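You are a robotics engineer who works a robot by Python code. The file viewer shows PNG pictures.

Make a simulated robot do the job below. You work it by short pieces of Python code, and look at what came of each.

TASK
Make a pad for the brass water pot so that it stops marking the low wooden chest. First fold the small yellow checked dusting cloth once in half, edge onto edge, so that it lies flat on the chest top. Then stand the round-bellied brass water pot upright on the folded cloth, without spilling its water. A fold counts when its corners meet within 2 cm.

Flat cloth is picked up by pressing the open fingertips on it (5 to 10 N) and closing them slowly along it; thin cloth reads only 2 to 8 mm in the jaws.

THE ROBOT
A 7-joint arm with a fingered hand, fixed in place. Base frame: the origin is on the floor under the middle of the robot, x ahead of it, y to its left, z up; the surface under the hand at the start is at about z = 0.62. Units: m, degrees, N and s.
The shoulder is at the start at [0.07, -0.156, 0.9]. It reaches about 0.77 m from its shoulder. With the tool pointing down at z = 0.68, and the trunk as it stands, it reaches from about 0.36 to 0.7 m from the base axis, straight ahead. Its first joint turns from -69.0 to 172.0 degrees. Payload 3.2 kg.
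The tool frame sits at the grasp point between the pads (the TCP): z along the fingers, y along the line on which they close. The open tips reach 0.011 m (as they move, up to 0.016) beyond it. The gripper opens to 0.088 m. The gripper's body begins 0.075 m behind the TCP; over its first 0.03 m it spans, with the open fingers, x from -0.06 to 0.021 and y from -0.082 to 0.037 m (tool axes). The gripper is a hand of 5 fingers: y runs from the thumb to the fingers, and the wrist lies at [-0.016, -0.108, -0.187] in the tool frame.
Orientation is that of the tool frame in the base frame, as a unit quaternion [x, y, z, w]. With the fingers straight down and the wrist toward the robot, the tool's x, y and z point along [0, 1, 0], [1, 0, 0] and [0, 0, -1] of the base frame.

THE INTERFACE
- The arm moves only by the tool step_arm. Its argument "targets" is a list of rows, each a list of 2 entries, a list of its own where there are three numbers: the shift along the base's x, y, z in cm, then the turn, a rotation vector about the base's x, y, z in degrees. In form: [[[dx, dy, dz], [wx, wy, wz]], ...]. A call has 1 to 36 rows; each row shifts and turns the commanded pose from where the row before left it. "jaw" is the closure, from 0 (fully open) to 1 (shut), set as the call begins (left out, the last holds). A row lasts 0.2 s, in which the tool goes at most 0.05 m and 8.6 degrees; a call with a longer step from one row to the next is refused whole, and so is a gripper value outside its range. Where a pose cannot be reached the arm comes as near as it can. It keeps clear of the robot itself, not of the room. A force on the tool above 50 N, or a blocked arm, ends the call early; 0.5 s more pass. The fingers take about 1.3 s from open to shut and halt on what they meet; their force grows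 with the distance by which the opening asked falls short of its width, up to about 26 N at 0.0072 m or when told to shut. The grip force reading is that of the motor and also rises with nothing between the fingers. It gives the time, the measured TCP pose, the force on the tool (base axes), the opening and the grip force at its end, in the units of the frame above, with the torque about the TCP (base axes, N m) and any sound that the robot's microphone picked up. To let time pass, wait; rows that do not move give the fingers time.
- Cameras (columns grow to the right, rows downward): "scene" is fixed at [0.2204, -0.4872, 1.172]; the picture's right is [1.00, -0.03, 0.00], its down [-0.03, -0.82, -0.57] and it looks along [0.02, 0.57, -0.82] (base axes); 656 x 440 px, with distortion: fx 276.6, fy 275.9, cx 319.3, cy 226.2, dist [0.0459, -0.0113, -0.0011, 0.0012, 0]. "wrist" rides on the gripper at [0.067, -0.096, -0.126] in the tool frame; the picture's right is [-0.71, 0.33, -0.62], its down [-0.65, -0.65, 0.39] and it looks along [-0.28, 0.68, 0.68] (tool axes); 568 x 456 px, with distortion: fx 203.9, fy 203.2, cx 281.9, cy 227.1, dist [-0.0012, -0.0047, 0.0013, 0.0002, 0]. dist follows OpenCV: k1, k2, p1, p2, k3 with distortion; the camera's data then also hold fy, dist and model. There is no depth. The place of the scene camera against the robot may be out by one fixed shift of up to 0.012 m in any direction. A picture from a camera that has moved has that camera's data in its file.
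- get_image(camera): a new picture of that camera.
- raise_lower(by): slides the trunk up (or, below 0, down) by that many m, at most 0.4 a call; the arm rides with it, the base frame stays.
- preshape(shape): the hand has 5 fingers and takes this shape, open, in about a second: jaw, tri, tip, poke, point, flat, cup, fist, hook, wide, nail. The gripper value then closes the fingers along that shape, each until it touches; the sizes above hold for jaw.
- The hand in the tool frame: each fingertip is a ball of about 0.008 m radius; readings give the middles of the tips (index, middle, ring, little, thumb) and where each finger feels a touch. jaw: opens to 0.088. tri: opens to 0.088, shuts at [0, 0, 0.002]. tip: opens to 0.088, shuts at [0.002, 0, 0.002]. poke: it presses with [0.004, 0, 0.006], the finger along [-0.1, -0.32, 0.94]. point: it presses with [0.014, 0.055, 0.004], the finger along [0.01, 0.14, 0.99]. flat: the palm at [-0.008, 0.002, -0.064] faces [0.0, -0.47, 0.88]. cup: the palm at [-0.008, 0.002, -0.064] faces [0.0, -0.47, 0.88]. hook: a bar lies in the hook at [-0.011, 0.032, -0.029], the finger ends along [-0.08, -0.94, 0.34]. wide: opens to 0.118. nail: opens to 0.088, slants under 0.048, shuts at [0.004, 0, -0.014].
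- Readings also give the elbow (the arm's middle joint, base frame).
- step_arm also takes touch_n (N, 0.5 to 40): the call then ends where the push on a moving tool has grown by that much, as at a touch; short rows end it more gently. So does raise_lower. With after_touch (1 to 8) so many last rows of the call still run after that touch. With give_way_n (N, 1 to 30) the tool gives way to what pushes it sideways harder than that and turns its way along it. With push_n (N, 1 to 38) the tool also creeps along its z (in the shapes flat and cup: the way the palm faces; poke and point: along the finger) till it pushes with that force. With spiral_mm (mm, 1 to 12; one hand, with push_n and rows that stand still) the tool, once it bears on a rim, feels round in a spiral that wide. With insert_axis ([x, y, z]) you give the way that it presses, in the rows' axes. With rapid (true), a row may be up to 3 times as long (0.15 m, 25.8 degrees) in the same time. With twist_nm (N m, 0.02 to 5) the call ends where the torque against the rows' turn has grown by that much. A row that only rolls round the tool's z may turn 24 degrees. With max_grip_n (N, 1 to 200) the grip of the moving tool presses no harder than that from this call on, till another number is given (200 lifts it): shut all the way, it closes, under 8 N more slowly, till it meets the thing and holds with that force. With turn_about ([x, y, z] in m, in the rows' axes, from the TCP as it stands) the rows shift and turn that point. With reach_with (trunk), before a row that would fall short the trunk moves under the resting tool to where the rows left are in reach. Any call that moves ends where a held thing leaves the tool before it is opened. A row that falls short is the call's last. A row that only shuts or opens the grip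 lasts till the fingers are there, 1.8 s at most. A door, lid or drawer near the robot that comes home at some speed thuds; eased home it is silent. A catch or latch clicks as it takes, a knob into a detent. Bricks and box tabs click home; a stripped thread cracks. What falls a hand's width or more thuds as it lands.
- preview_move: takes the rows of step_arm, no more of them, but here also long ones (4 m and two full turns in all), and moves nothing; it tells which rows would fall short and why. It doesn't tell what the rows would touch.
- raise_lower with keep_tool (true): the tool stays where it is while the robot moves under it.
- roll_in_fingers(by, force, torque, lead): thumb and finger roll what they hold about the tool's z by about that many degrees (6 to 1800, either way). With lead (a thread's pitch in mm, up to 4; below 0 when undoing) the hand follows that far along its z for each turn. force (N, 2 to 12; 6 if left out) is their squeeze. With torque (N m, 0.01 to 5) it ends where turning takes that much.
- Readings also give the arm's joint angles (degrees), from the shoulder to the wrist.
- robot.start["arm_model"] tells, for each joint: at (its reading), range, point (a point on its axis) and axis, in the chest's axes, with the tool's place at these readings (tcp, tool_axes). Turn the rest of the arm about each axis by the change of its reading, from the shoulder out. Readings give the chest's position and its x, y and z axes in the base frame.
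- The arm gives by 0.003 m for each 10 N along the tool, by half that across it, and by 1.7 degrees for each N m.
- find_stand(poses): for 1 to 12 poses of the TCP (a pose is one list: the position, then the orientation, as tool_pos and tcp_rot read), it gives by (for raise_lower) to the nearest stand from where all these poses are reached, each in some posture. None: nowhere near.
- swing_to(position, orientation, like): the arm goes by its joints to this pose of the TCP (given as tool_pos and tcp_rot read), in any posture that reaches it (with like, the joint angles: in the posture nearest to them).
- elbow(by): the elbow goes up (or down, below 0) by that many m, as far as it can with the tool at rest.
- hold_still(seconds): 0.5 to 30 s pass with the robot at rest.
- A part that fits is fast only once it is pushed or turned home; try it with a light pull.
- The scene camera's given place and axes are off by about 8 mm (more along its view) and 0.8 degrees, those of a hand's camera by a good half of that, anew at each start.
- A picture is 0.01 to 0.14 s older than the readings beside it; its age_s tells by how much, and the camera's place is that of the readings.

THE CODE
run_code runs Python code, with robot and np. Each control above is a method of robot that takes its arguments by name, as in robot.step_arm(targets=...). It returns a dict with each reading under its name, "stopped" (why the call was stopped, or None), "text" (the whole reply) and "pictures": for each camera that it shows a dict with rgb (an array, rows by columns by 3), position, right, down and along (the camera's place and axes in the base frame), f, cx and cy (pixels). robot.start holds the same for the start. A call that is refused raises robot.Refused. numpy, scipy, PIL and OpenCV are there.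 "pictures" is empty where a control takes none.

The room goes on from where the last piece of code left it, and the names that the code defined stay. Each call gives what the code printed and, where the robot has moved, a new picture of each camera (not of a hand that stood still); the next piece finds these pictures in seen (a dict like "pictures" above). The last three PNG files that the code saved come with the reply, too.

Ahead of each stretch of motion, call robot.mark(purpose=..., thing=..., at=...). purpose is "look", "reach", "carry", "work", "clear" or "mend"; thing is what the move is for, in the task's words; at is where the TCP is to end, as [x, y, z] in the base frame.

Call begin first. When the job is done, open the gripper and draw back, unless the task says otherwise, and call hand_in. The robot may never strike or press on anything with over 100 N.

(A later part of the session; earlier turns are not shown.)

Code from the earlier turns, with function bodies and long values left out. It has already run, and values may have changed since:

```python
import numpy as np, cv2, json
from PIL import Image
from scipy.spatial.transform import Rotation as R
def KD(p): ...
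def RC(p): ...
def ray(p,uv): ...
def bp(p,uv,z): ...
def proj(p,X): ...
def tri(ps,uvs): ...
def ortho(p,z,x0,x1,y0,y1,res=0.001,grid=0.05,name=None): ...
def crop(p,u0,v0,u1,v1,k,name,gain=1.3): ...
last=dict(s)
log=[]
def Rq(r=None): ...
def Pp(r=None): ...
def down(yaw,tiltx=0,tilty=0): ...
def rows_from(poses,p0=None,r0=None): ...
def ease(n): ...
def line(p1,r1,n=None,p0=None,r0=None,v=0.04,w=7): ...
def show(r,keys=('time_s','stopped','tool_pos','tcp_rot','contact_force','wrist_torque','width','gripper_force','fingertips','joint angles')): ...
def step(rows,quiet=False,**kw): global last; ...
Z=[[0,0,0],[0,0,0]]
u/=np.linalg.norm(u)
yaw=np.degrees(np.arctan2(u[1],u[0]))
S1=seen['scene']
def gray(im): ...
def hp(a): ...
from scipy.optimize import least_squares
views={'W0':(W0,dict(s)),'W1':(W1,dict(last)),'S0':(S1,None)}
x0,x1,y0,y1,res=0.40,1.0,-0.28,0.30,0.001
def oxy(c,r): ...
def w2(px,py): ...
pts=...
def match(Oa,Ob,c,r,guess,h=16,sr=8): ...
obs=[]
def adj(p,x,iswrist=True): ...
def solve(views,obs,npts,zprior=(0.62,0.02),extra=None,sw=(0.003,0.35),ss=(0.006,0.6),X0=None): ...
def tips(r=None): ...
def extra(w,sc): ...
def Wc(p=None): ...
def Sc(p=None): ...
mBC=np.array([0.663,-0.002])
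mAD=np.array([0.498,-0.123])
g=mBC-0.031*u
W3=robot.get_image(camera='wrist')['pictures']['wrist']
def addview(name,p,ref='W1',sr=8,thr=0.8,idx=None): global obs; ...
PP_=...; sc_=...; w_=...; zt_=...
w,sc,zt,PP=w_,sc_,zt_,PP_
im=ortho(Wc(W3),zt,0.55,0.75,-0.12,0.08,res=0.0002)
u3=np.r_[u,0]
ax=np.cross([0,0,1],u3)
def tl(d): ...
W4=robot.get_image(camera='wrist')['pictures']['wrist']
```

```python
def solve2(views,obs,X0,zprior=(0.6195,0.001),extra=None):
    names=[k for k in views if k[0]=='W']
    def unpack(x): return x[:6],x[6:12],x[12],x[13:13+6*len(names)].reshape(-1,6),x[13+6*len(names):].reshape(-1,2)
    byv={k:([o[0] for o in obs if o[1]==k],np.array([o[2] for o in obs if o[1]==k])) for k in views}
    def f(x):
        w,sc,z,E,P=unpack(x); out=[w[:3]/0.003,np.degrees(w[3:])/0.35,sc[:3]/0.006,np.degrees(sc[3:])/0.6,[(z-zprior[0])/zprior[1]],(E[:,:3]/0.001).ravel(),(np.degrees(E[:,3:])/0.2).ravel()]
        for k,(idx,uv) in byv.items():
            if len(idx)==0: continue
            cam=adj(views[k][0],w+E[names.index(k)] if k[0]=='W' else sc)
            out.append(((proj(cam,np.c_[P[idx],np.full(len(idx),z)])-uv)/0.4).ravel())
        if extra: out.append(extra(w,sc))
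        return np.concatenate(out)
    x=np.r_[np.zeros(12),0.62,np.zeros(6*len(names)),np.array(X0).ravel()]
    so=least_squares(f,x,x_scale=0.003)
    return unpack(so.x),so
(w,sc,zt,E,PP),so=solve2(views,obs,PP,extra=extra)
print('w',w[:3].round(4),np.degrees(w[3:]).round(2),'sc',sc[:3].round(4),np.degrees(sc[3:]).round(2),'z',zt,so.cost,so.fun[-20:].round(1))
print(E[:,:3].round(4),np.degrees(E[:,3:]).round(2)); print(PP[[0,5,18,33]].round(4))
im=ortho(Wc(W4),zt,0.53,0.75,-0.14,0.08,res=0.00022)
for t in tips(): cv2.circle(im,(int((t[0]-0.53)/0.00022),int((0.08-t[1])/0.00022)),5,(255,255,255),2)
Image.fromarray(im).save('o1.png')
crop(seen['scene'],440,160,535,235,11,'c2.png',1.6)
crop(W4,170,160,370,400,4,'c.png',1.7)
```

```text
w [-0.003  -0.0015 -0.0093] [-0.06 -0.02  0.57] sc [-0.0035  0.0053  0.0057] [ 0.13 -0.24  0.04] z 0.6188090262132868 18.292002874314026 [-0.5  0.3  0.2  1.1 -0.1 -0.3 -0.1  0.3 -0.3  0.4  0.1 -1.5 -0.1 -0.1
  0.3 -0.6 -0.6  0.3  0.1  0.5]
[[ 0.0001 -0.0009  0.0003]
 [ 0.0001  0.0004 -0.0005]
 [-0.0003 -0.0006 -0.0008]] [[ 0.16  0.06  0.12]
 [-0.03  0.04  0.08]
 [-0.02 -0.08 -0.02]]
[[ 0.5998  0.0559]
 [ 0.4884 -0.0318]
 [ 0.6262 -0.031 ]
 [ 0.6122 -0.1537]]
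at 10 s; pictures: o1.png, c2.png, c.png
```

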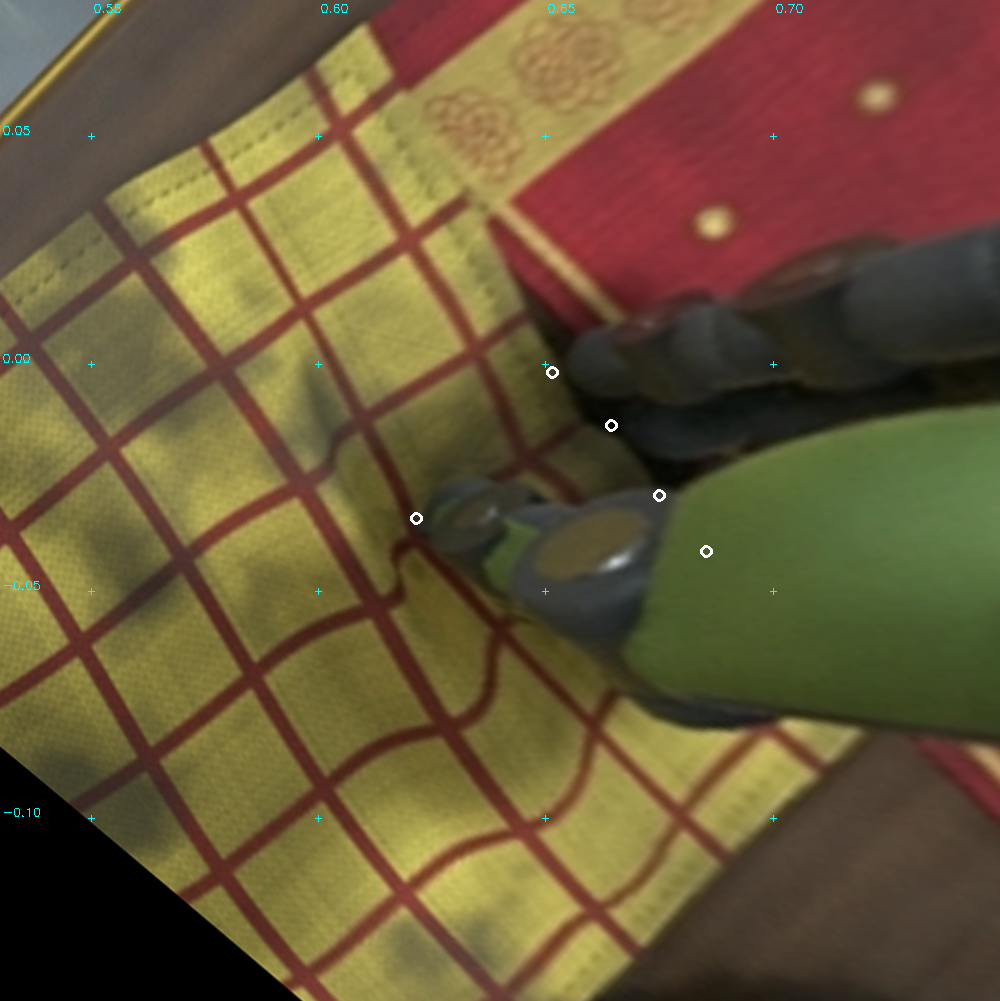

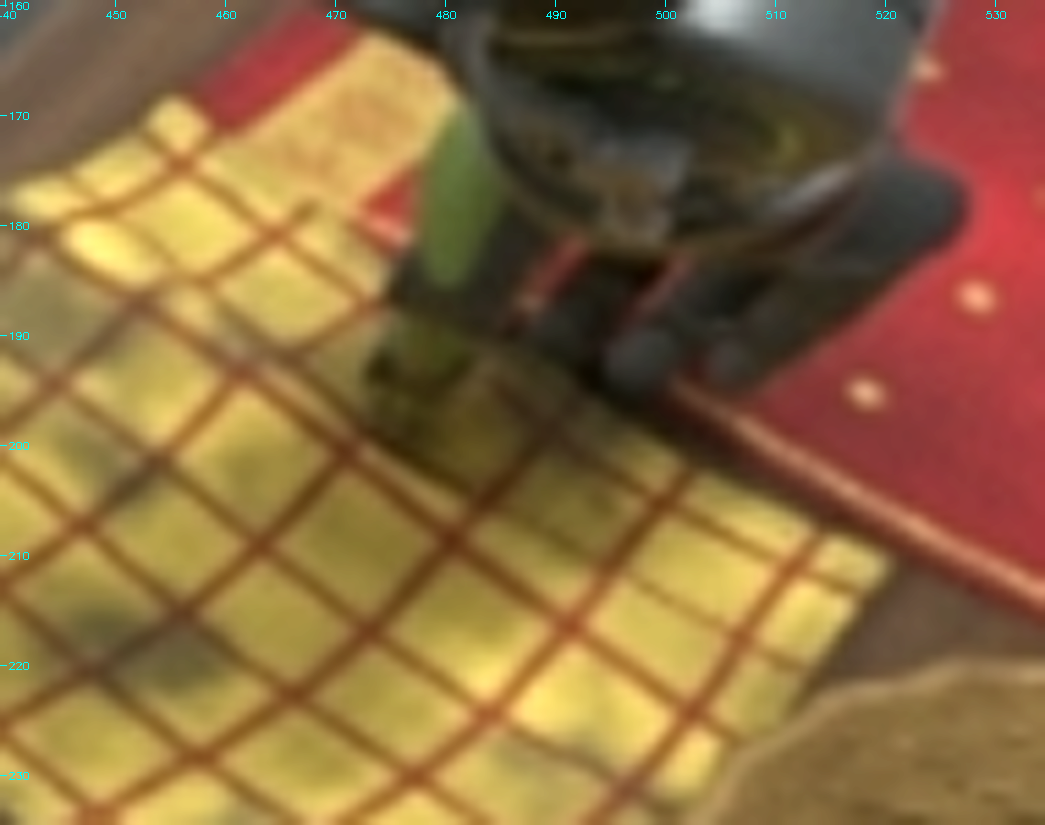

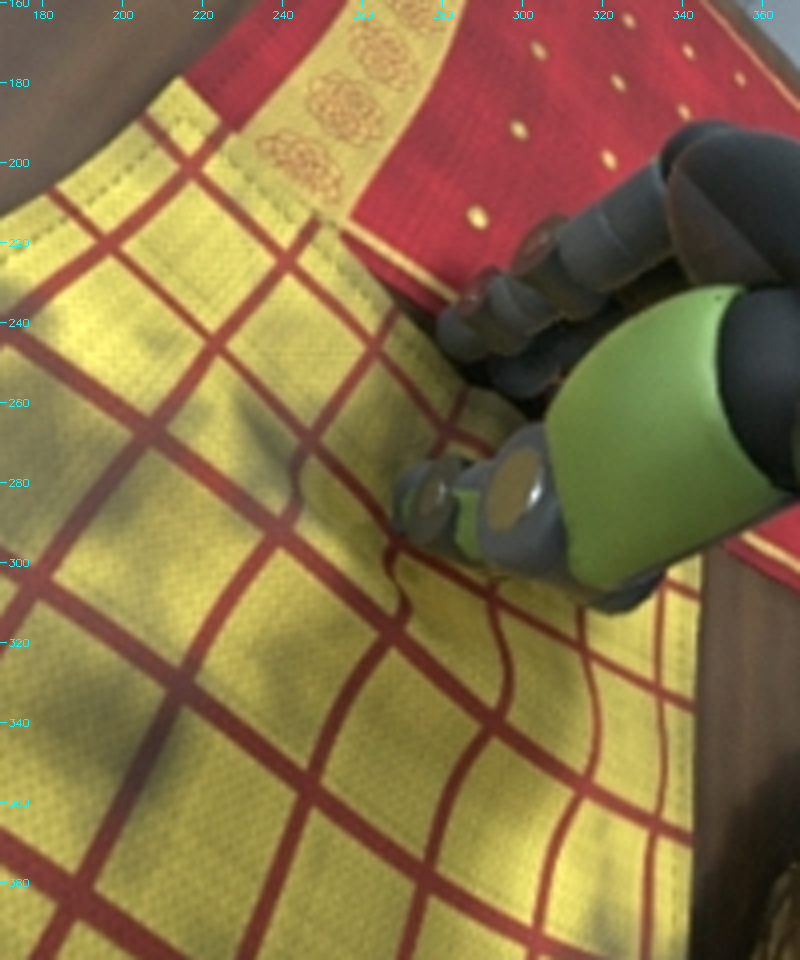

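```python
S4=seen['scene']
def cs(p,o,k): return (o[0]+p[0]/k-0.5,o[1]+p[1]/k-0.5)
pr={'l1c1':((181,163),(191,169)),'l1c2':((273,237),(288,264)),'e c2':((307,208),(317,217)),'l1c3':((363,305),(374,347)),'l2c3':((292,358),(311,440)),'l3c2':((142,302),(150,433)),'l3c3':((240,372),(280,534)),'l3c4':((346,455),(393,633)),'l3c5':((453,538),(493,723)),'l3c6':((568,628),(585,787)),'l3c7':((692,713),(660,825)),'l2c6':((608,565),(582,650)),'l2c7':((737,637),(660,692)),'l2c5':((492,490),(494,597))}
v=np.array([-u[1],u[0]])
def uvz(X): X=np.array(X,float).reshape(-1,3); return np.c_[(X[:,:2]-mBC)@u,(X[:,:2]-mBC)@v,X[:,2]]
for k,(a,b) in pr.items():
    X,e=tri([Sc(S4),Wc(W4)],[cs(a,(440,160),11),cs(b,(170,160),4)]); print(k,uvz(X).round(4),np.round(e[0],4))
print('orig',uvz(np.c_[PP[[0,6,12,13,18,19,20,25]],np.full(8,zt)]).round(4))
print('tips',uvz(tips()).round(4))
for z in (0.619,0.623,0.627):
    print(z,uvz(bp(Wc(W4),[cs(q,(170,160),4) for q in [(396,311),(465,388),(447,430),(510,405)]],z)).round(4).tolist())
print('orig edge',uvz(bp(Wc(W3),[cs(q,(230,200),8) for q in [(312,235),(465,390),(432,468)]],zt)).round(4))
```

```text
l1c1 [[-0.0185  0.0778  0.6236]] 0.0003
l1c2 [[-0.0201  0.0495  0.6216]] 0.0006
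e c2 [[-0.0042  0.0503  0.621 ]] 0.0011
l1c3 [[-0.0231  0.0229  0.622 ]] 0.0009
l2c3 [[-0.0491  0.0241  0.62  ]] 0.0
l3c2 [[-0.0723  0.0533  0.6308]] 0.0
l3c3 [[-0.0745  0.0254  0.6322]] 0.0005
l3c4 [[-0.0766 -0.0037  0.631 ]] 0.0003
l3c5 [[-0.0792 -0.032   0.6303]] 0.0
l3c6 [[-0.0784 -0.0612  0.6271]] 0.0005
l3c7 [[-0.0743 -0.0897  0.6227]] 0.0005
l2c6 [[-0.0519 -0.0563  0.623 ]] 0.0005
l2c7 [[-0.0476 -0.0844  0.622 ]] 0.0005
l2c5 [[-0.0545 -0.0283  0.6242]] 0.0003
orig [[-0.0157  0.0843  0.6188]
 [-0.0151  0.055   0.6188]
 [-0.0152  0.0265  0.6188]
 [-0.0441  0.0263  0.6188]
 [-0.0469 -0.0011  0.6188]
 [-0.0761 -0.0019  0.6188]
 [-0.1052 -0.0043  0.6188]
 [-0.1071 -0.0338  0.6188]]
tips [[-9.300e-03  6.900e-03  6.305e-01]
 [-5.700e-03 -1.020e-02  6.297e-01]
 [-6.600e-03 -2.890e-02  6.334e-01]
 [-5.900e-03 -4.490e-02  6.457e-01]
 [-5.240e-02 -6.000e-04  6.313e-01]]
0.619 [[-0.0072, 0.0206, 0.619], [-0.0116, -0.0049, 0.619], [-0.0249, -0.0047, 0.619], [-0.0063, -0.0189, 0.619]]
0.623 [[-0.0106, 0.0221, 0.623], [-0.0149, -0.0028, 0.623], [-0.0278, -0.0026, 0.623], [-0.0097, -0.0164, 0.623]]
0.627 [[-0.014, 0.0236, 0.627], [-0.0181, -0.0006, 0.627], [-0.0307, -0.0004, 0.627], [-0.0131, -0.0138, 0.627]]
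orig edge [[-0.0017  0.026   0.6188]
 [-0.0045 -0.0018  0.6188]
 [-0.0175 -0.0017  0.6188]]
at 10 s; pictures: none, as the robot has not moved
```

```python
r=step([Z]*5,push_n=8)
print(uvz(tips()).round(4))
W5=robot.get_image(camera='wrist')['pictures']['wrist']
crop(W5,230,200,360,330,8,'c.png',2.4)
```

```text
stopped: None
time_s: 11.9
tool_pos: [0.6393, -0.0199, 0.6329]
tcp_rot: [0.449, 0.894, -0.002, 0.002]
contact_force: [-0.6, -1.2, 9.1]
mean force: [-0.16, 0.09, 6.96]
wrist_torque: [-0.15, 0.24, 0.02]
width: 0.0273
gripper_force: 0.0
shape: jaw
fingertips: [[0.0079, 0.0203, 0.0034], [-0.0099, 0.0222, 0.0035], [-0.0284, 0.0231, 0.0002], [-0.0445, 0.0239, -0.012], [0.0004, -0.0242, 0.0025]]
touch: [-, -, -, -, [0.0036, -0.0284, 0.0125]]
joint angles: [115.1, -10.3, -3.0, 61.8, 52.6, -28.5, -68.5]
elbow: [0.3051, -0.1155, 0.9787]
joints allow a turn about the tool's z of: [20.0, -30.0]
trunk travel left (down, up): [-0.525, 0.315]
chest position: [0.0001, -0.0002, 0.9]
chest axes: [[1.0, -0.0001, 0.0005], [0.0001, 1.0, 0.0006], [-0.0005, -0.0006, 1.0]]
[[-9.400e-03  7.700e-03  6.294e-01]
 [-7.600e-03 -1.010e-02  6.294e-01]
 [-6.700e-03 -2.860e-02  6.328e-01]
 [-6.000e-03 -4.460e-02  6.451e-01]
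 [-5.390e-02  5.000e-04  6.304e-01]]
at 12 s; pictures: scene, wrist, c.png
```

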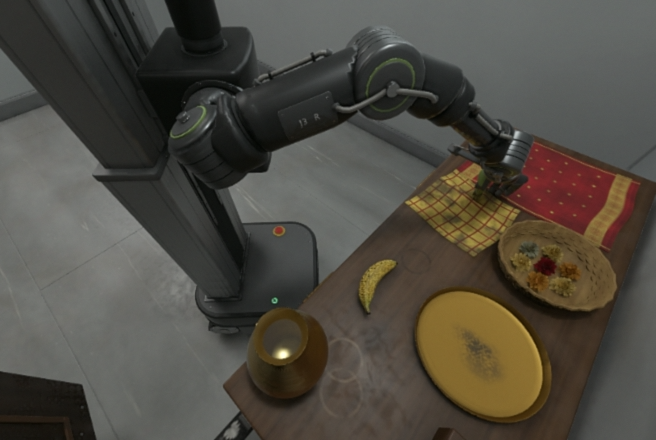

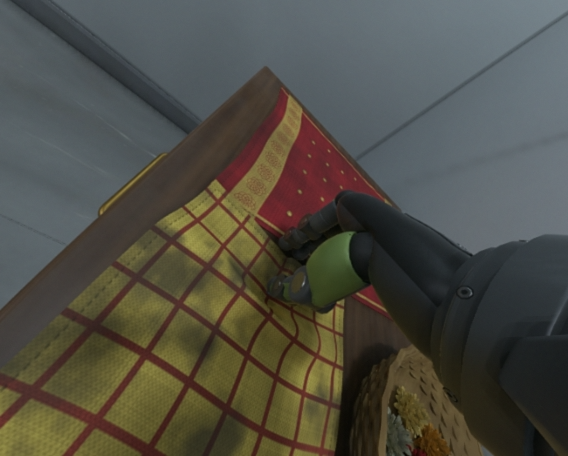

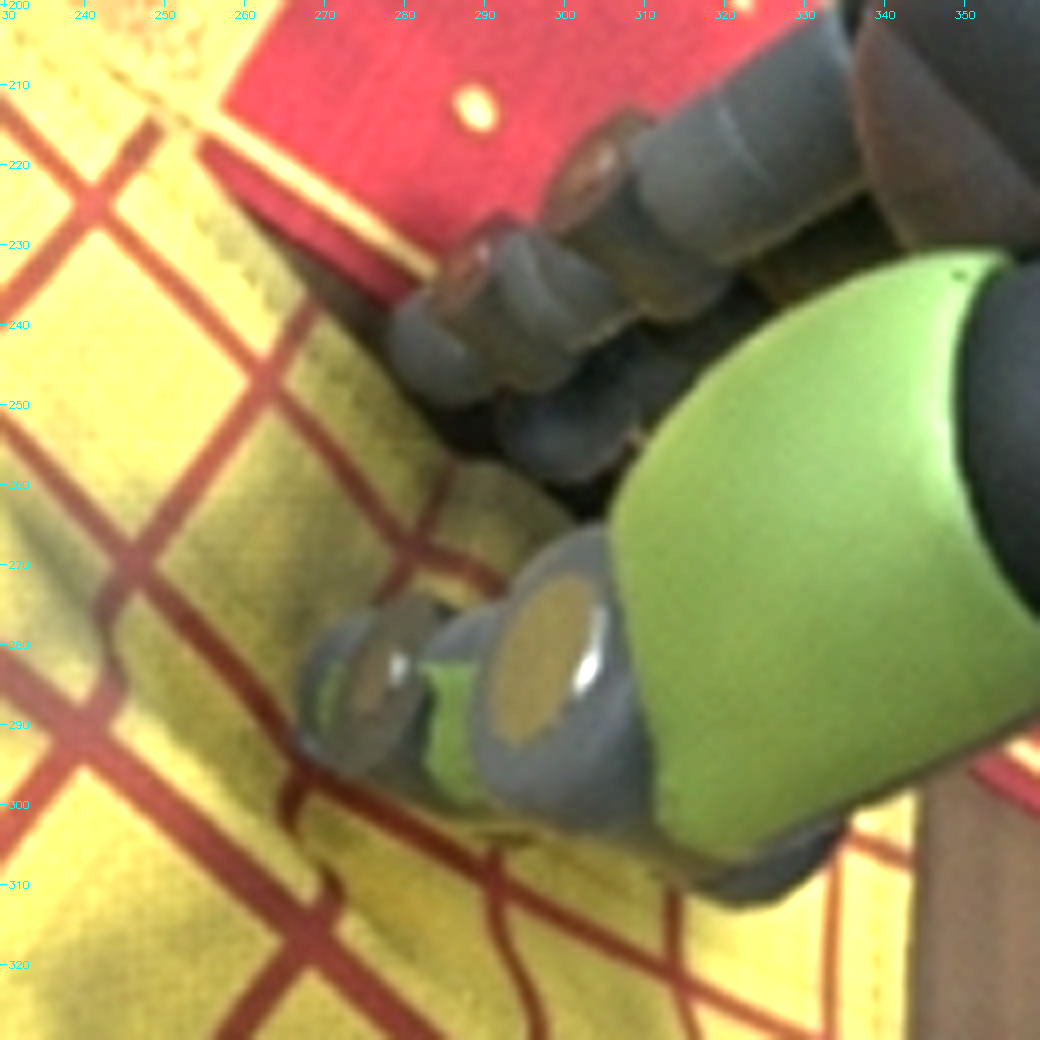

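```python
r=step([tl(0.8)]+[Z]*7,jaw=1.0,push_n=7,max_grip_n=7)
print(uvz(tips()).round(4))
W6=robot.get_image(camera='wrist')['pictures']['wrist']
crop(W6,230,200,360,330,8,'c.png',2.2)
crop(robot.get_image(camera='scene')['pictures']['scene'],440,160,535,235,11,'c2.png',1.6)
```

```text
stopped: None
time_s: 14.1
tool_pos: [0.6404, -0.0196, 0.6352]
tcp_rot: [0.449, 0.894, -0.004, 0.003]
contact_force: [2.3, -0.5, 6.9]
mean force: [0.62, 0.09, 7.14]
wrist_torque: [-0.06, -0.13, 0.05]
width: 0.0
gripper_force: 7.0
shape: jaw
fingertips: [[0.0075, 0.0046, -0.0004], [-0.0092, 0.0023, 0.0037], [-0.0279, -0.0006, 0.0001], [-0.0441, 0.0277, -0.0125], [0.0, -0.0062, 0.0021]]
touch: [-, [-0.0126, 0.0045, 0.0128], -, -, -]
joint angles: [115.0, -10.5, -3.2, 61.4, 52.3, -28.8, -67.9]
elbow: [0.305, -0.1129, 0.9749]
joints allow a turn about the tool's z of: [20.0, -30.0]
trunk travel left (down, up): [-0.525, 0.315]
chest position: [0.0006, -0.0005, 0.8995]
chest axes: [[1.0, -0.0001, -0.0003], [0.0001, 1.0, 0.0007], [0.0003, -0.0007, 1.0]]
[[-2.400e-02  7.000e-03  6.355e-01]
 [-2.640e-02 -9.700e-03  6.316e-01]
 [-2.940e-02 -2.840e-02  6.354e-01]
 [-1.100e-03 -4.460e-02  6.480e-01]
 [-3.490e-02 -5.000e-04  6.331e-01]]
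at 15 s; pictures: scene, wrist, c.png, c2.png
```

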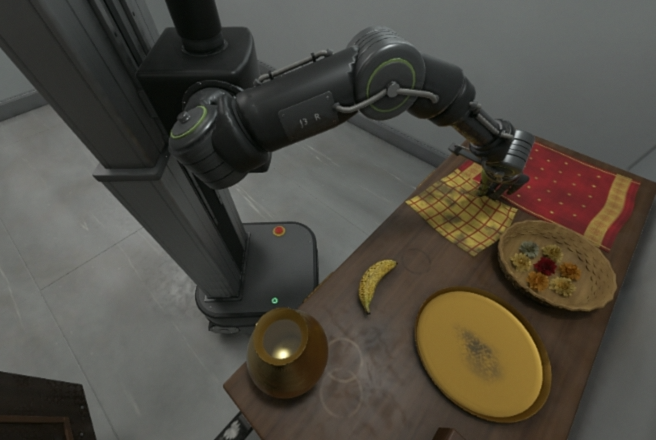

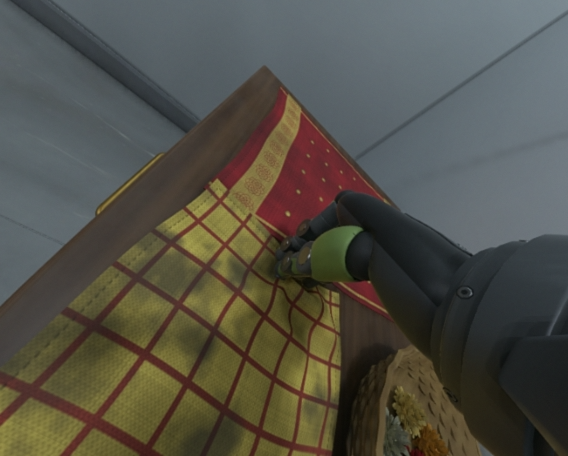

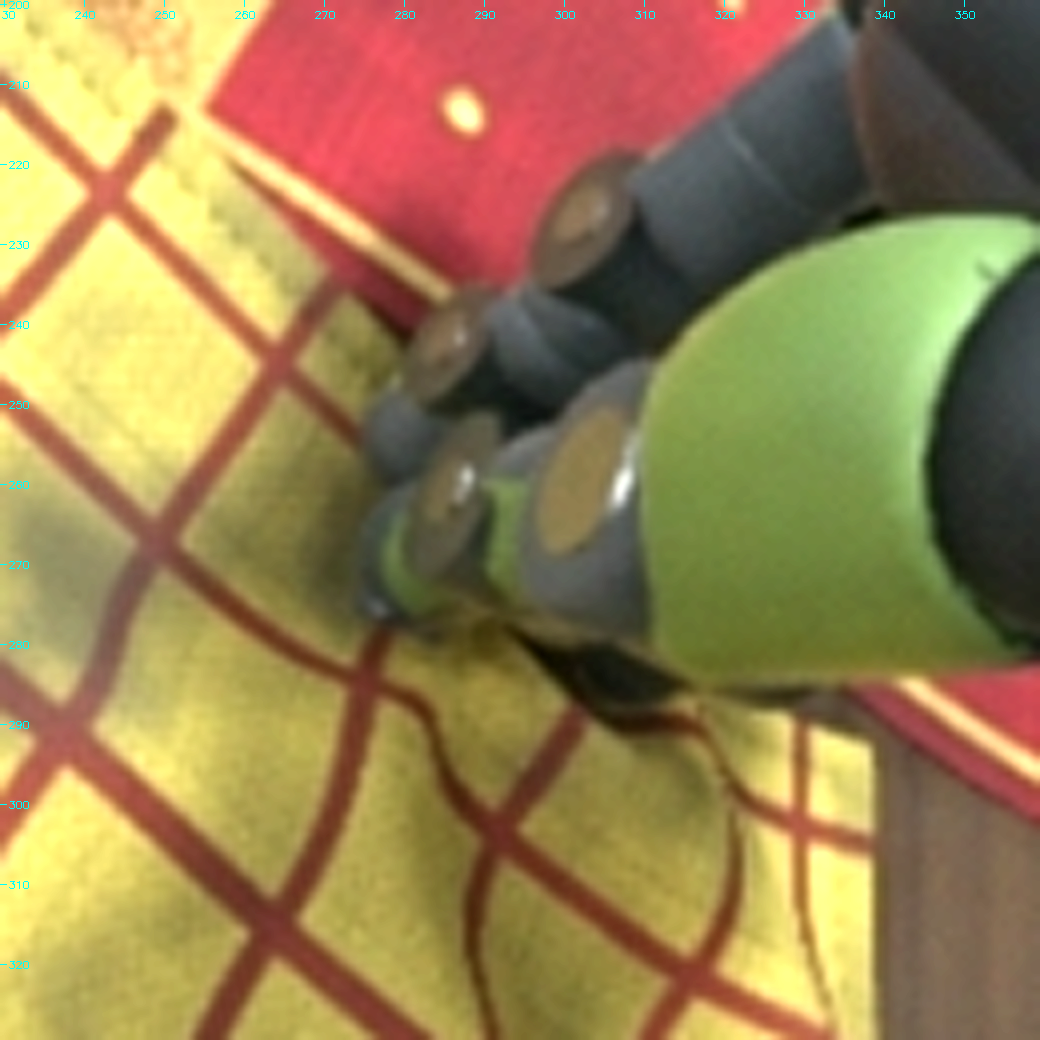

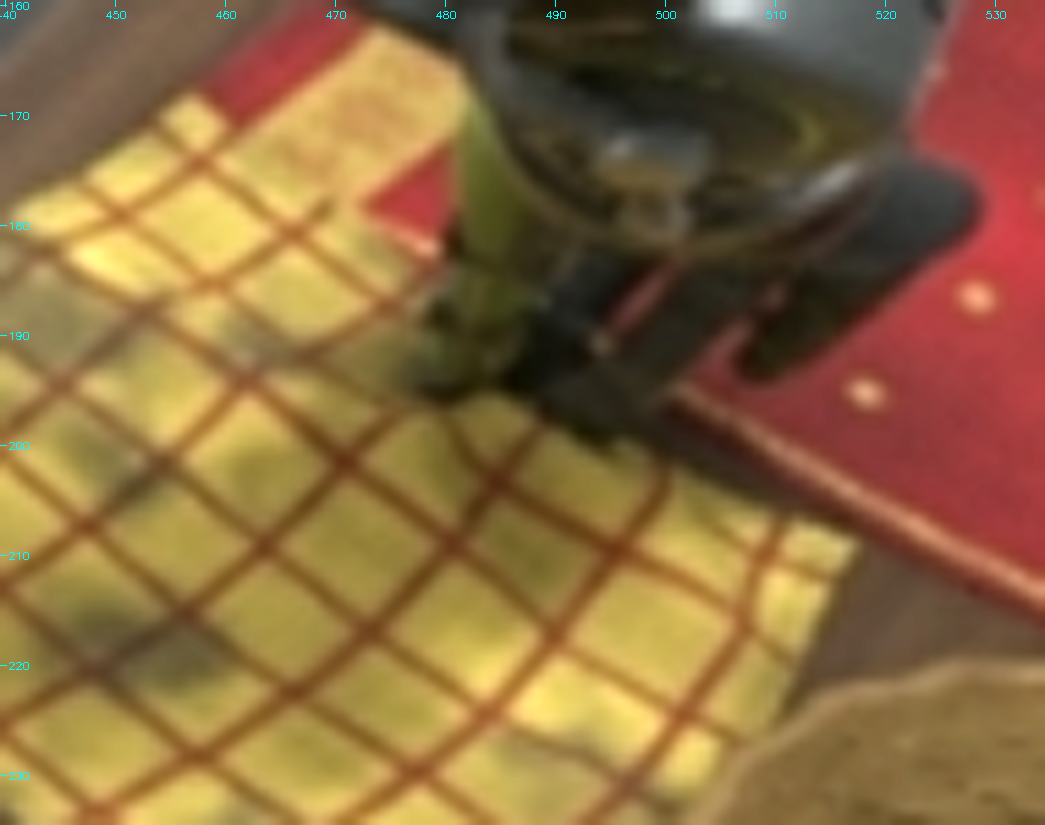

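```python
robot.mark(purpose='work',thing='yellow checked dusting cloth',at=[float(mAD[0]),float(mAD[1]),0.64])
r=step([[[float(-0.1*u[0]),float(-0.1*u[1]),0.5],[0,0,0]]]*4,jaw=1.0,max_grip_n=20)
W7=robot.get_image(camera='wrist')['pictures']['wrist']
crop(W7,230,200,360,330,8,'c.png',2.2)
crop(robot.get_image(camera='scene')['pictures']['scene'],440,160,535,235,11,'c2.png',1.6)
```

```text
stopped: None
time_s: 15.9
tool_pos: [0.6342, -0.0217, 0.6478]
tcp_rot: [0.449, 0.894, -0.005, -0.004]
contact_force: [-0.4, 0.3, -0.6]
wrist_torque: [-0.04, 0.0, -0.01]
width: 0.0
gripper_force: 19.9
shape: jaw
fingertips: [[0.0063, 0.0043, -0.0003], [-0.0081, 0.0019, 0.0041], [-0.0279, -0.0006, 0.0001], [-0.0435, 0.0282, -0.013], [-0.0005, -0.0032, 0.0003]]
joint angles: [118.7, -10.6, -3.0, 64.7, 51.9, -29.6, -67.4]
elbow: [0.2971, -0.1129, 0.9924]
joints allow a turn about the tool's z of: [10.0, -30.0]
trunk travel left (down, up): [-0.525, 0.315]
chest position: [0.0015, -0.0006, 0.8995]
chest axes: [[1.0, 0.0, -0.0012], [0.0, 1.0, 0.0007], [0.0012, -0.0007, 1.0]]
at 16 s; pictures: scene, wrist, c.png, c2.png
```

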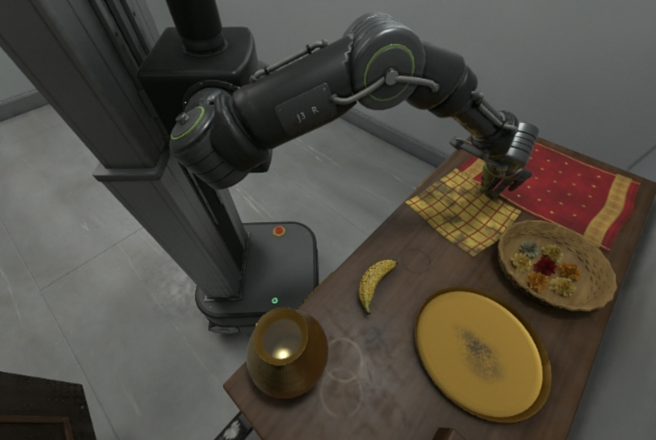

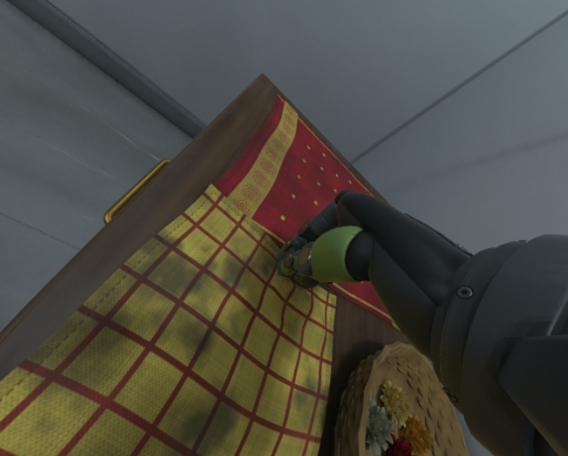

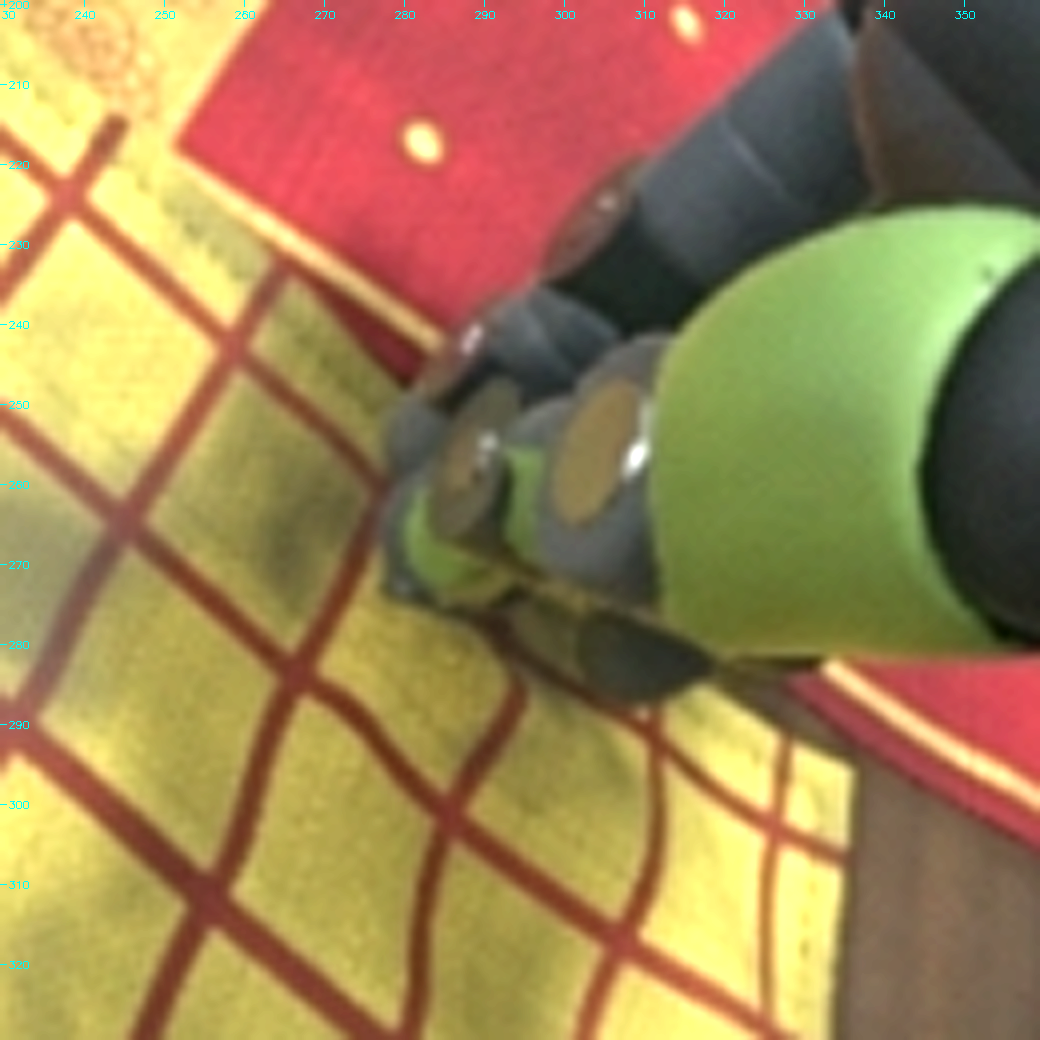

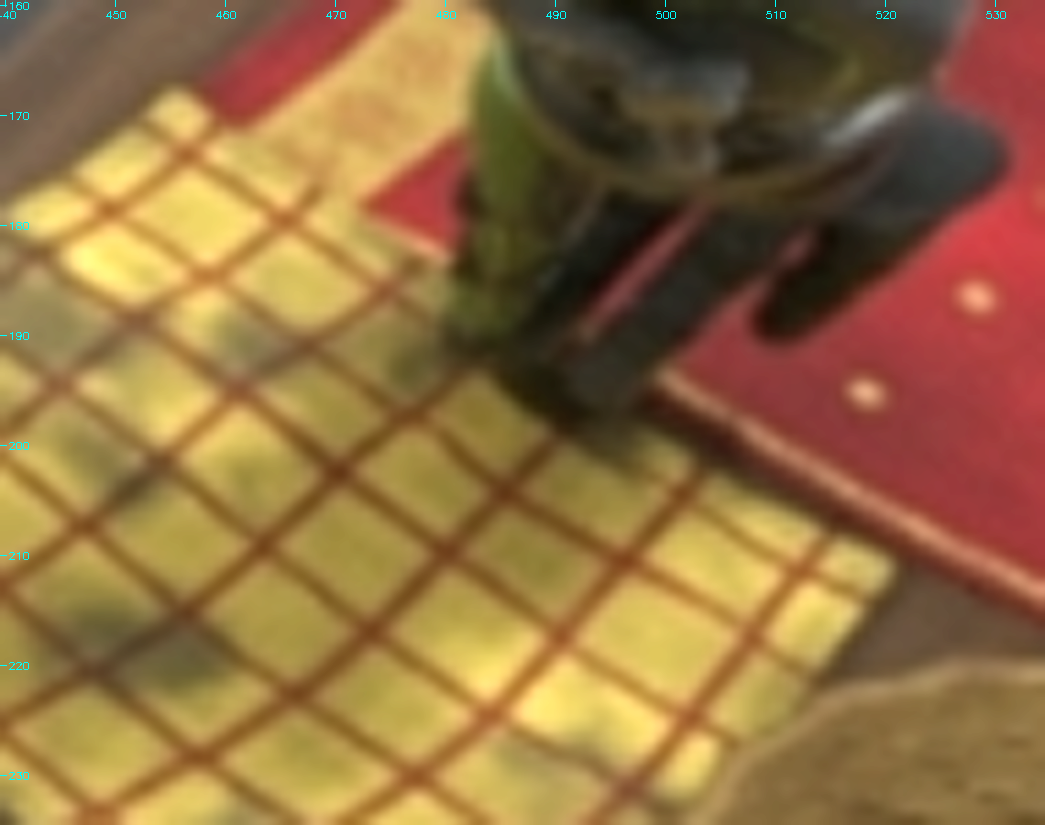

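```python
def orthouv(p,z,u0=-0.26,u1=0.06,v0=-0.16,v1=0.16,res=0.00032,name=None,marks=None,gain=1.5):
    us=np.arange(u0,u1,res); vs=np.arange(v1,v0,-res)
    UU,VV=np.meshgrid(us,vs)
    XY=mBC+UU[...,None]*u+VV[...,None]*v
    P=np.concatenate([XY,np.full(UU.shape+(1,),z)],-1).reshape(-1,3)
    c=(P-p['position'])@RC(p)
    q=proj(p,P); q[(c[:,2]<0.02)|(np.hypot(c[:,0],c[:,1])>2.2*c[:,2])]=-10
    q=q.reshape(UU.shape+(2,)).astype(np.float32)
    im=cv2.remap(p['rgb'],q[...,0],q[...,1],cv2.INTER_CUBIC)
    im=np.clip(im.astype(float)*gain,0,255).astype(np.uint8)
    g_=0.02
    for a in np.arange(np.ceil(u0/g_-1e-6)*g_,u1,g_):
        c_=int(round((a-u0)/res)); cv2.putText(im,f'{a*100:.0f}',(c_-8,12),0,0.42,(0,255,255),1)
        for b in np.arange(np.ceil(v0/g_-1e-6)*g_,v1,g_):
            cv2.drawMarker(im,(c_,int(round((v1-b)/res))),(0,255,255),cv2.MARKER_CROSS,5,1)
    for b in np.arange(np.ceil(v0/g_-1e-6)*g_,v1,g_): cv2.putText(im,f'{b*100:.0f}',(2,int(round((v1-b)/res))+4),0,0.42,(0,255,255),1)
    if marks is not None:
        for t in uvz(marks): cv2.circle(im,(int((t[0]-u0)/res),int((v1-t[1])/res)),5,(255,255,255),2)
    if name: Image.fromarray(im).save(name)
    return im
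zt=0.620
orthouv(Wc(W7),zt,name='o1.png',marks=tips())
orthouv(Sc(seen['scene']),zt,name='o2.png')
orthouv(Sc(S1),zt,name='o3.png')
```

```text
at 16 s; pictures: o1.png, o2.png, o3.png
```

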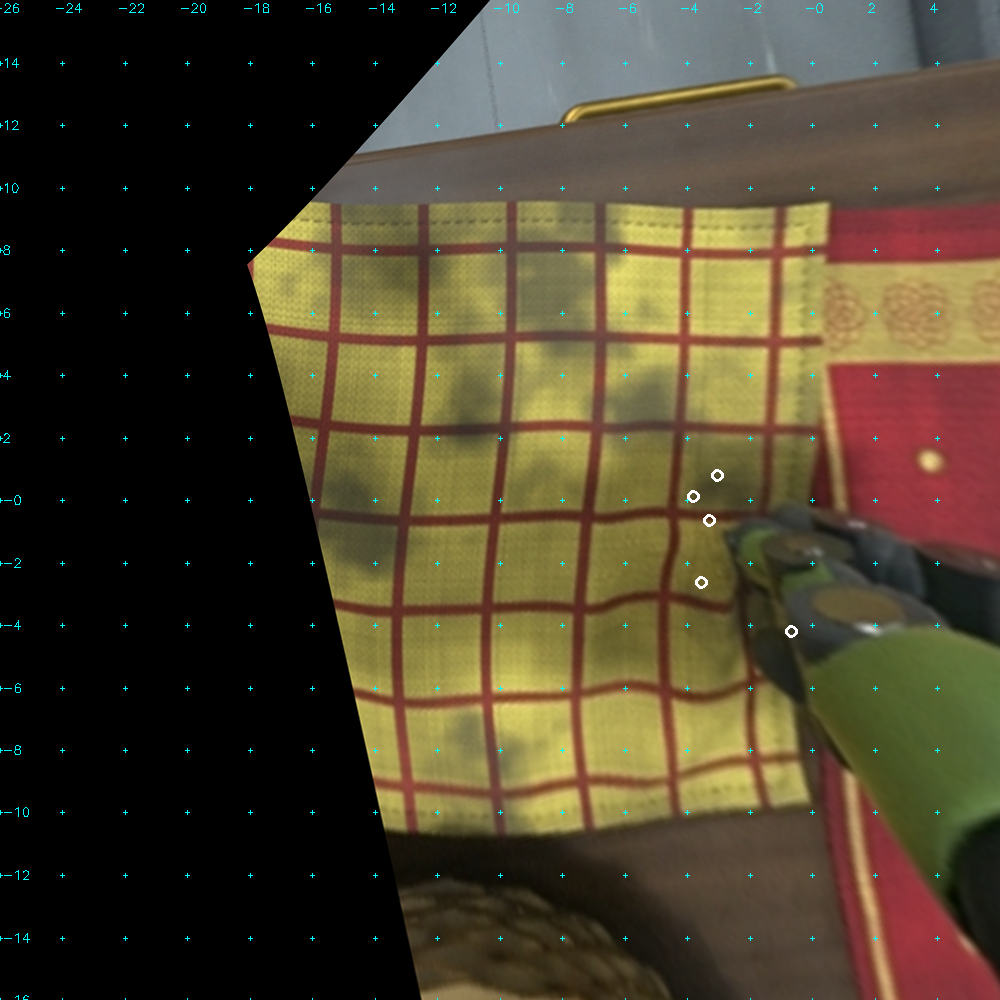

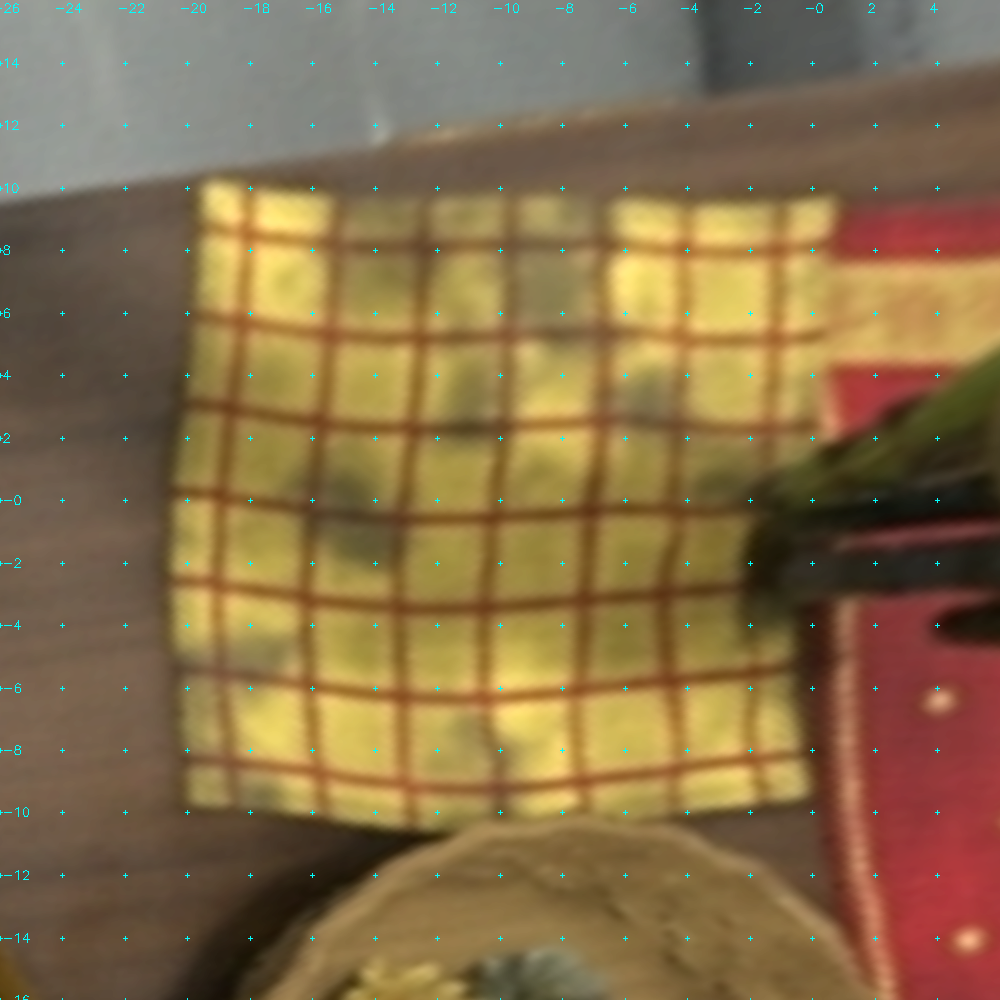

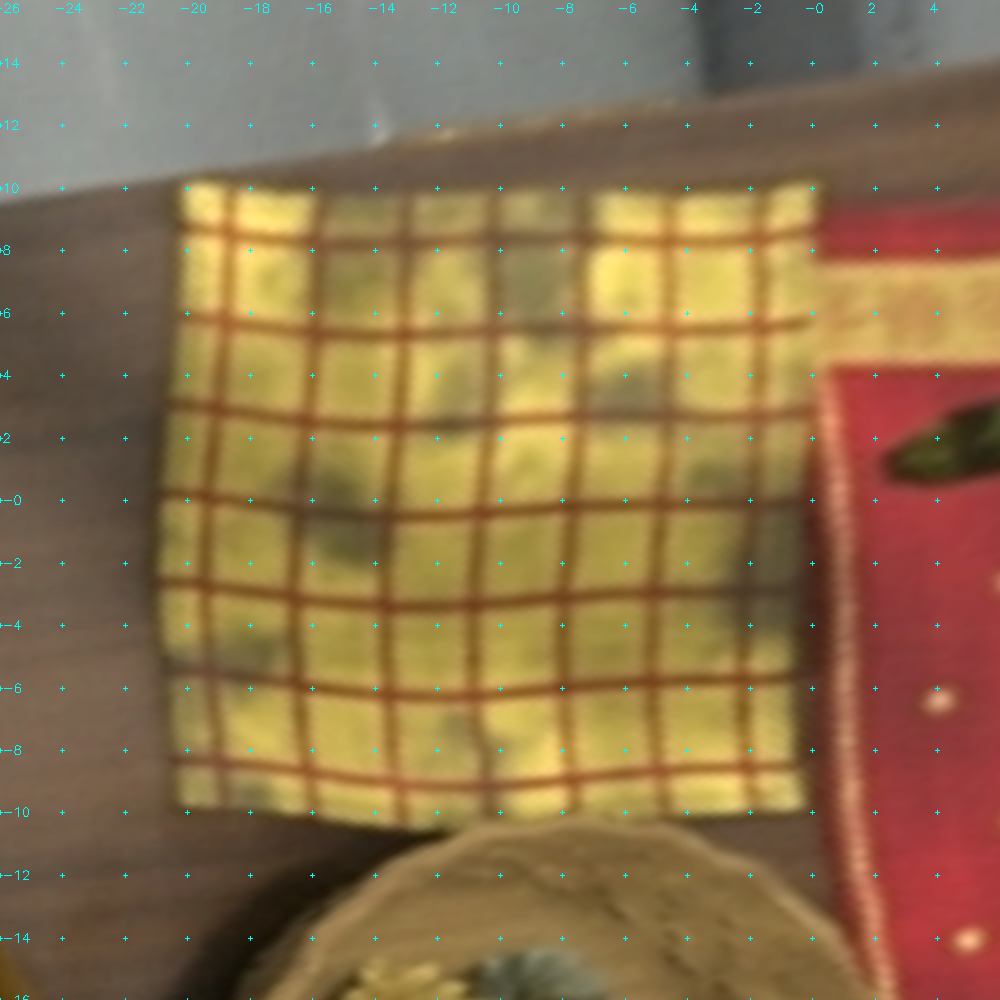

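```python
def XYZ(a,b,z): return np.r_[mBC+a*u+b*v,z]
def Rt(t,yw=0): return R.from_euler('z',yw,degrees=True)*R.from_rotvec(ax*t,degrees=True)*down(yaw)
def tilt(r=None):
    zz=Rq(r).apply([0,0,1]); return np.degrees(np.arcsin(-zz@u3)).round(2),np.degrees(np.arcsin(zz[:2]@v)).round(2)
print(tilt(),[tilt(q) for q in log])
tgt=XYZ(-0.047,-0.003,0.639)
robot.mark(purpose='mend',thing='yellow checked dusting cloth',at=[float(tgt[0]),float(tgt[1]),0.632])
r=step(rows_from(line(tgt,Rt(0.6),n=5)),jaw=0.36,quiet=True)
print(uvz(tips()).round(4),tilt())
r=step([Z]*6,push_n=8)
print(uvz(tips()).round(4),tilt())
def bal(r=None):
    r=r or last; F=np.array(r['contact_force']);T=np.array(r['wrist_torque'])
    return 'load centre u,v', round(float(-(T[:2]@v+0.011*(F[:2]@u))/F[2]),4), round(float((T[:2]@u-0.011*(F[:2]@v))/F[2]),4)
print(bal())
W8=robot.get_image(camera='wrist')['pictures']['wrist']
crop(W8,220,190,360,330,7,'c.png',2.0)
```

```text
(np.float64(0.72), np.float64(0.16)) [(np.float64(-0.05), np.float64(-0.1)), (np.float64(0.1), np.float64(-0.05)), (np.float64(0.1), np.float64(-0.05)), (np.float64(0.05), np.float64(-0.15)), (np.float64(-0.1), np.float64(-0.21)), (np.float64(0.1), np.float64(-0.31)), (np.float64(0.26), np.float64(-0.51)), (np.float64(0.72), np.float64(0.16))]
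[[-0.0135  0.0058  0.6379]
 [-0.0093 -0.0141  0.6372]
 [-0.0094 -0.0315  0.64  ]
 [-0.0088 -0.047   0.6554]
 [-0.082  -0.003   0.6391]] (np.float64(0.61), np.float64(-0.05))
stopped: None
time_s: 19.1
tool_pos: [0.6305, -0.0314, 0.6322]
tcp_rot: [0.445, 0.895, -0.003, 0.003]
contact_force: [-2.1, 0.8, 10.0]
mean force: [-0.48, 0.29, 3.9]
wrist_torque: [0.02, -0.14, 0.03]
width: 0.0524
gripper_force: 0.1
shape: jaw
fingertips: [[0.0091, 0.0318, 0.0028], [-0.0098, 0.036, 0.0033], [-0.0282, 0.0357, 0.0006], [-0.0438, 0.0361, -0.0148], [0.0005, -0.0368, 0.0023]]
touch: [-, [-0.0108, 0.0362, 0.0117], -, -, -]
joint angles: [117.6, -7.3, -0.4, 66.7, 52.3, -26.5, -72.7]
elbow: [0.3059, -0.1196, 0.9874]
joints allow a turn about the tool's z of: [20.0, -30.0]
trunk travel left (down, up): [-0.525, 0.315]
chest position: [0.0, -0.0004, 0.8986]
chest axes: [[1.0, 0.0, 0.0006], [0.0, 1.0, 0.0006], [-0.0006, -0.0006, 1.0]]
[[-0.0119  0.0052  0.6292]
 [-0.0076 -0.0137  0.6289]
 [-0.0079 -0.0321  0.6317]
 [-0.0074 -0.0475  0.6473]
 [-0.0805 -0.0036  0.63  ]] (np.float64(0.15), np.float64(-0.46))
('load centre u,v', 0.0137, -0.0089)
at 19 s; pictures: scene, wrist, c.png
```

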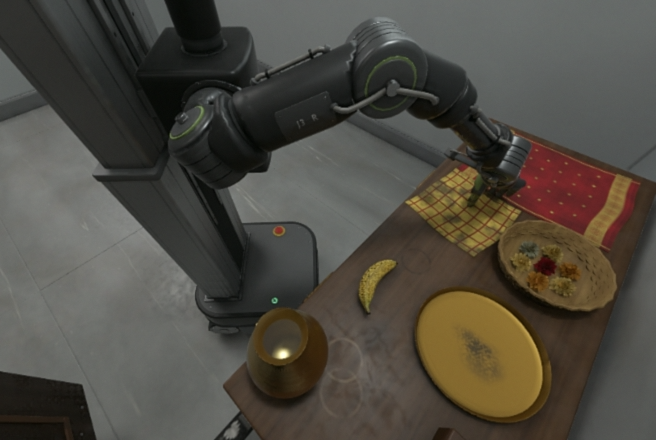

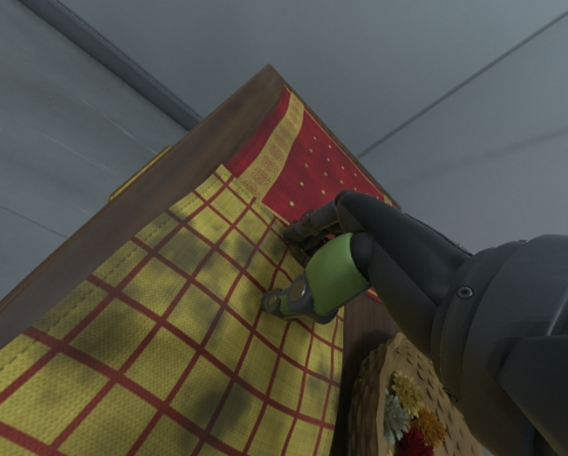

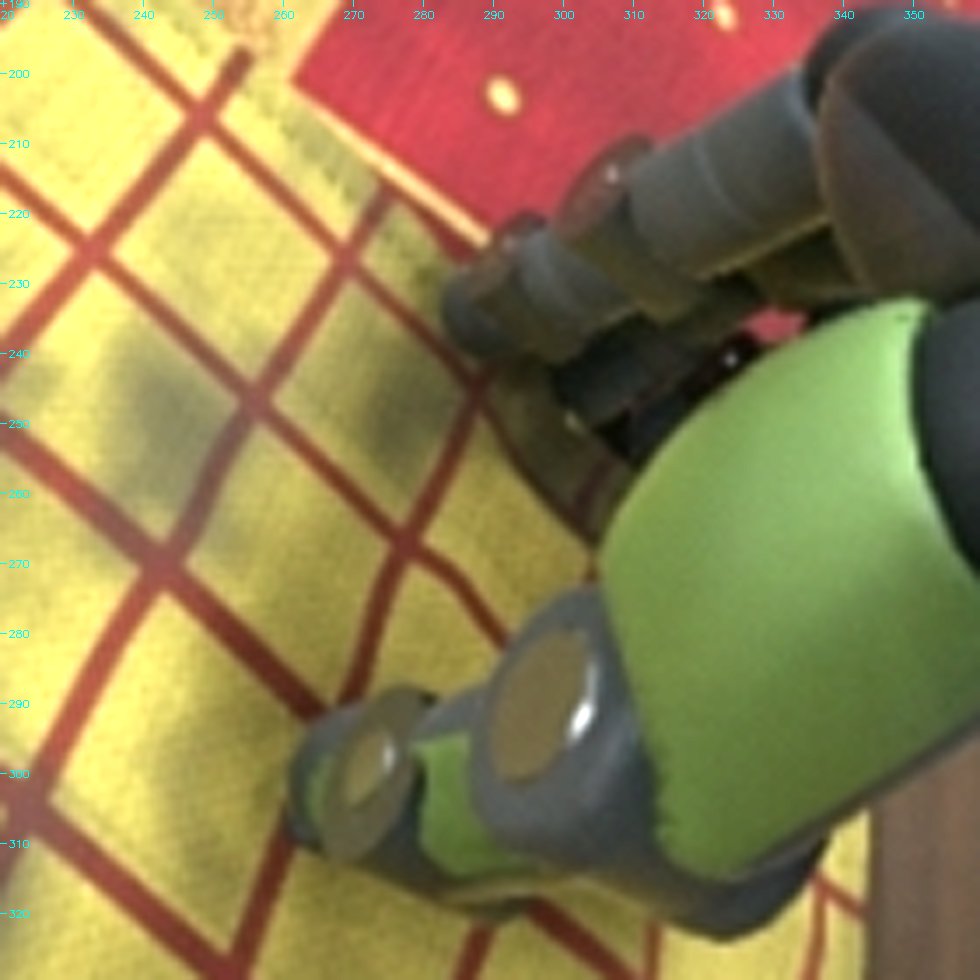

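```python
robot.mark(purpose='work',thing='yellow checked dusting cloth',at=[float(tgt[0]),float(tgt[1]),0.633])
r=step([tl(-0.3)]+[Z]*9,jaw=1.0,push_n=8,max_grip_n=7)
print(uvz(tips()).round(4),tilt(),bal())
W9=robot.get_image(camera='wrist')['pictures']['wrist']
crop(W9,220,190,360,330,7,'c.png',2.0)
crop(robot.get_image(camera='scene')['pictures']['scene'],425,155,535,245,9,'c2.png',1.6)
```

```text
stopped: None
time_s: 21.7
tool_pos: [0.6279, -0.0324, 0.6325]
tcp_rot: [0.445, 0.895, -0.004, 0.003]
contact_force: [-3.7, -1.7, 7.4]
mean force: [-1.13, -0.83, 8.44]
wrist_torque: [-0.13, 0.16, 0.03]
width: 0.0094
gripper_force: 0.0
shape: jaw
fingertips: [[0.0079, 0.0158, 0.0022], [-0.0107, 0.0068, 0.0036], [-0.0276, 0.0004, -0.0001], [-0.0438, 0.0361, -0.0148], [-0.0003, -0.0144, 0.003]]
touch: [-, -, -, -, [0.003, -0.0184, 0.0131]]
joint angles: [118.0, -7.3, -0.4, 67.2, 52.1, -26.5, -72.6]
elbow: [0.2996, -0.1231, 0.9914]
joints allow a turn about the tool's z of: [20.0, -30.0]
trunk travel left (down, up): [-0.525, 0.315]
chest position: [0.0002, -0.0005, 0.8985]
chest axes: [[1.0, 0.0, 0.0003], [0.0, 1.0, 0.0007], [-0.0003, -0.0007, 1.0]]
[[-0.0306  0.0047  0.6302]
 [-0.0395 -0.0139  0.629 ]
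 [-0.0458 -0.0308  0.6328]
 [-0.01   -0.0467  0.6475]
 [-0.0607 -0.0036  0.6296]] (np.float64(0.26), np.float64(-0.51)) ('load centre u,v', -0.0219, -0.0023)
at 22 s; pictures: scene, wrist, c.png, c2.png
```

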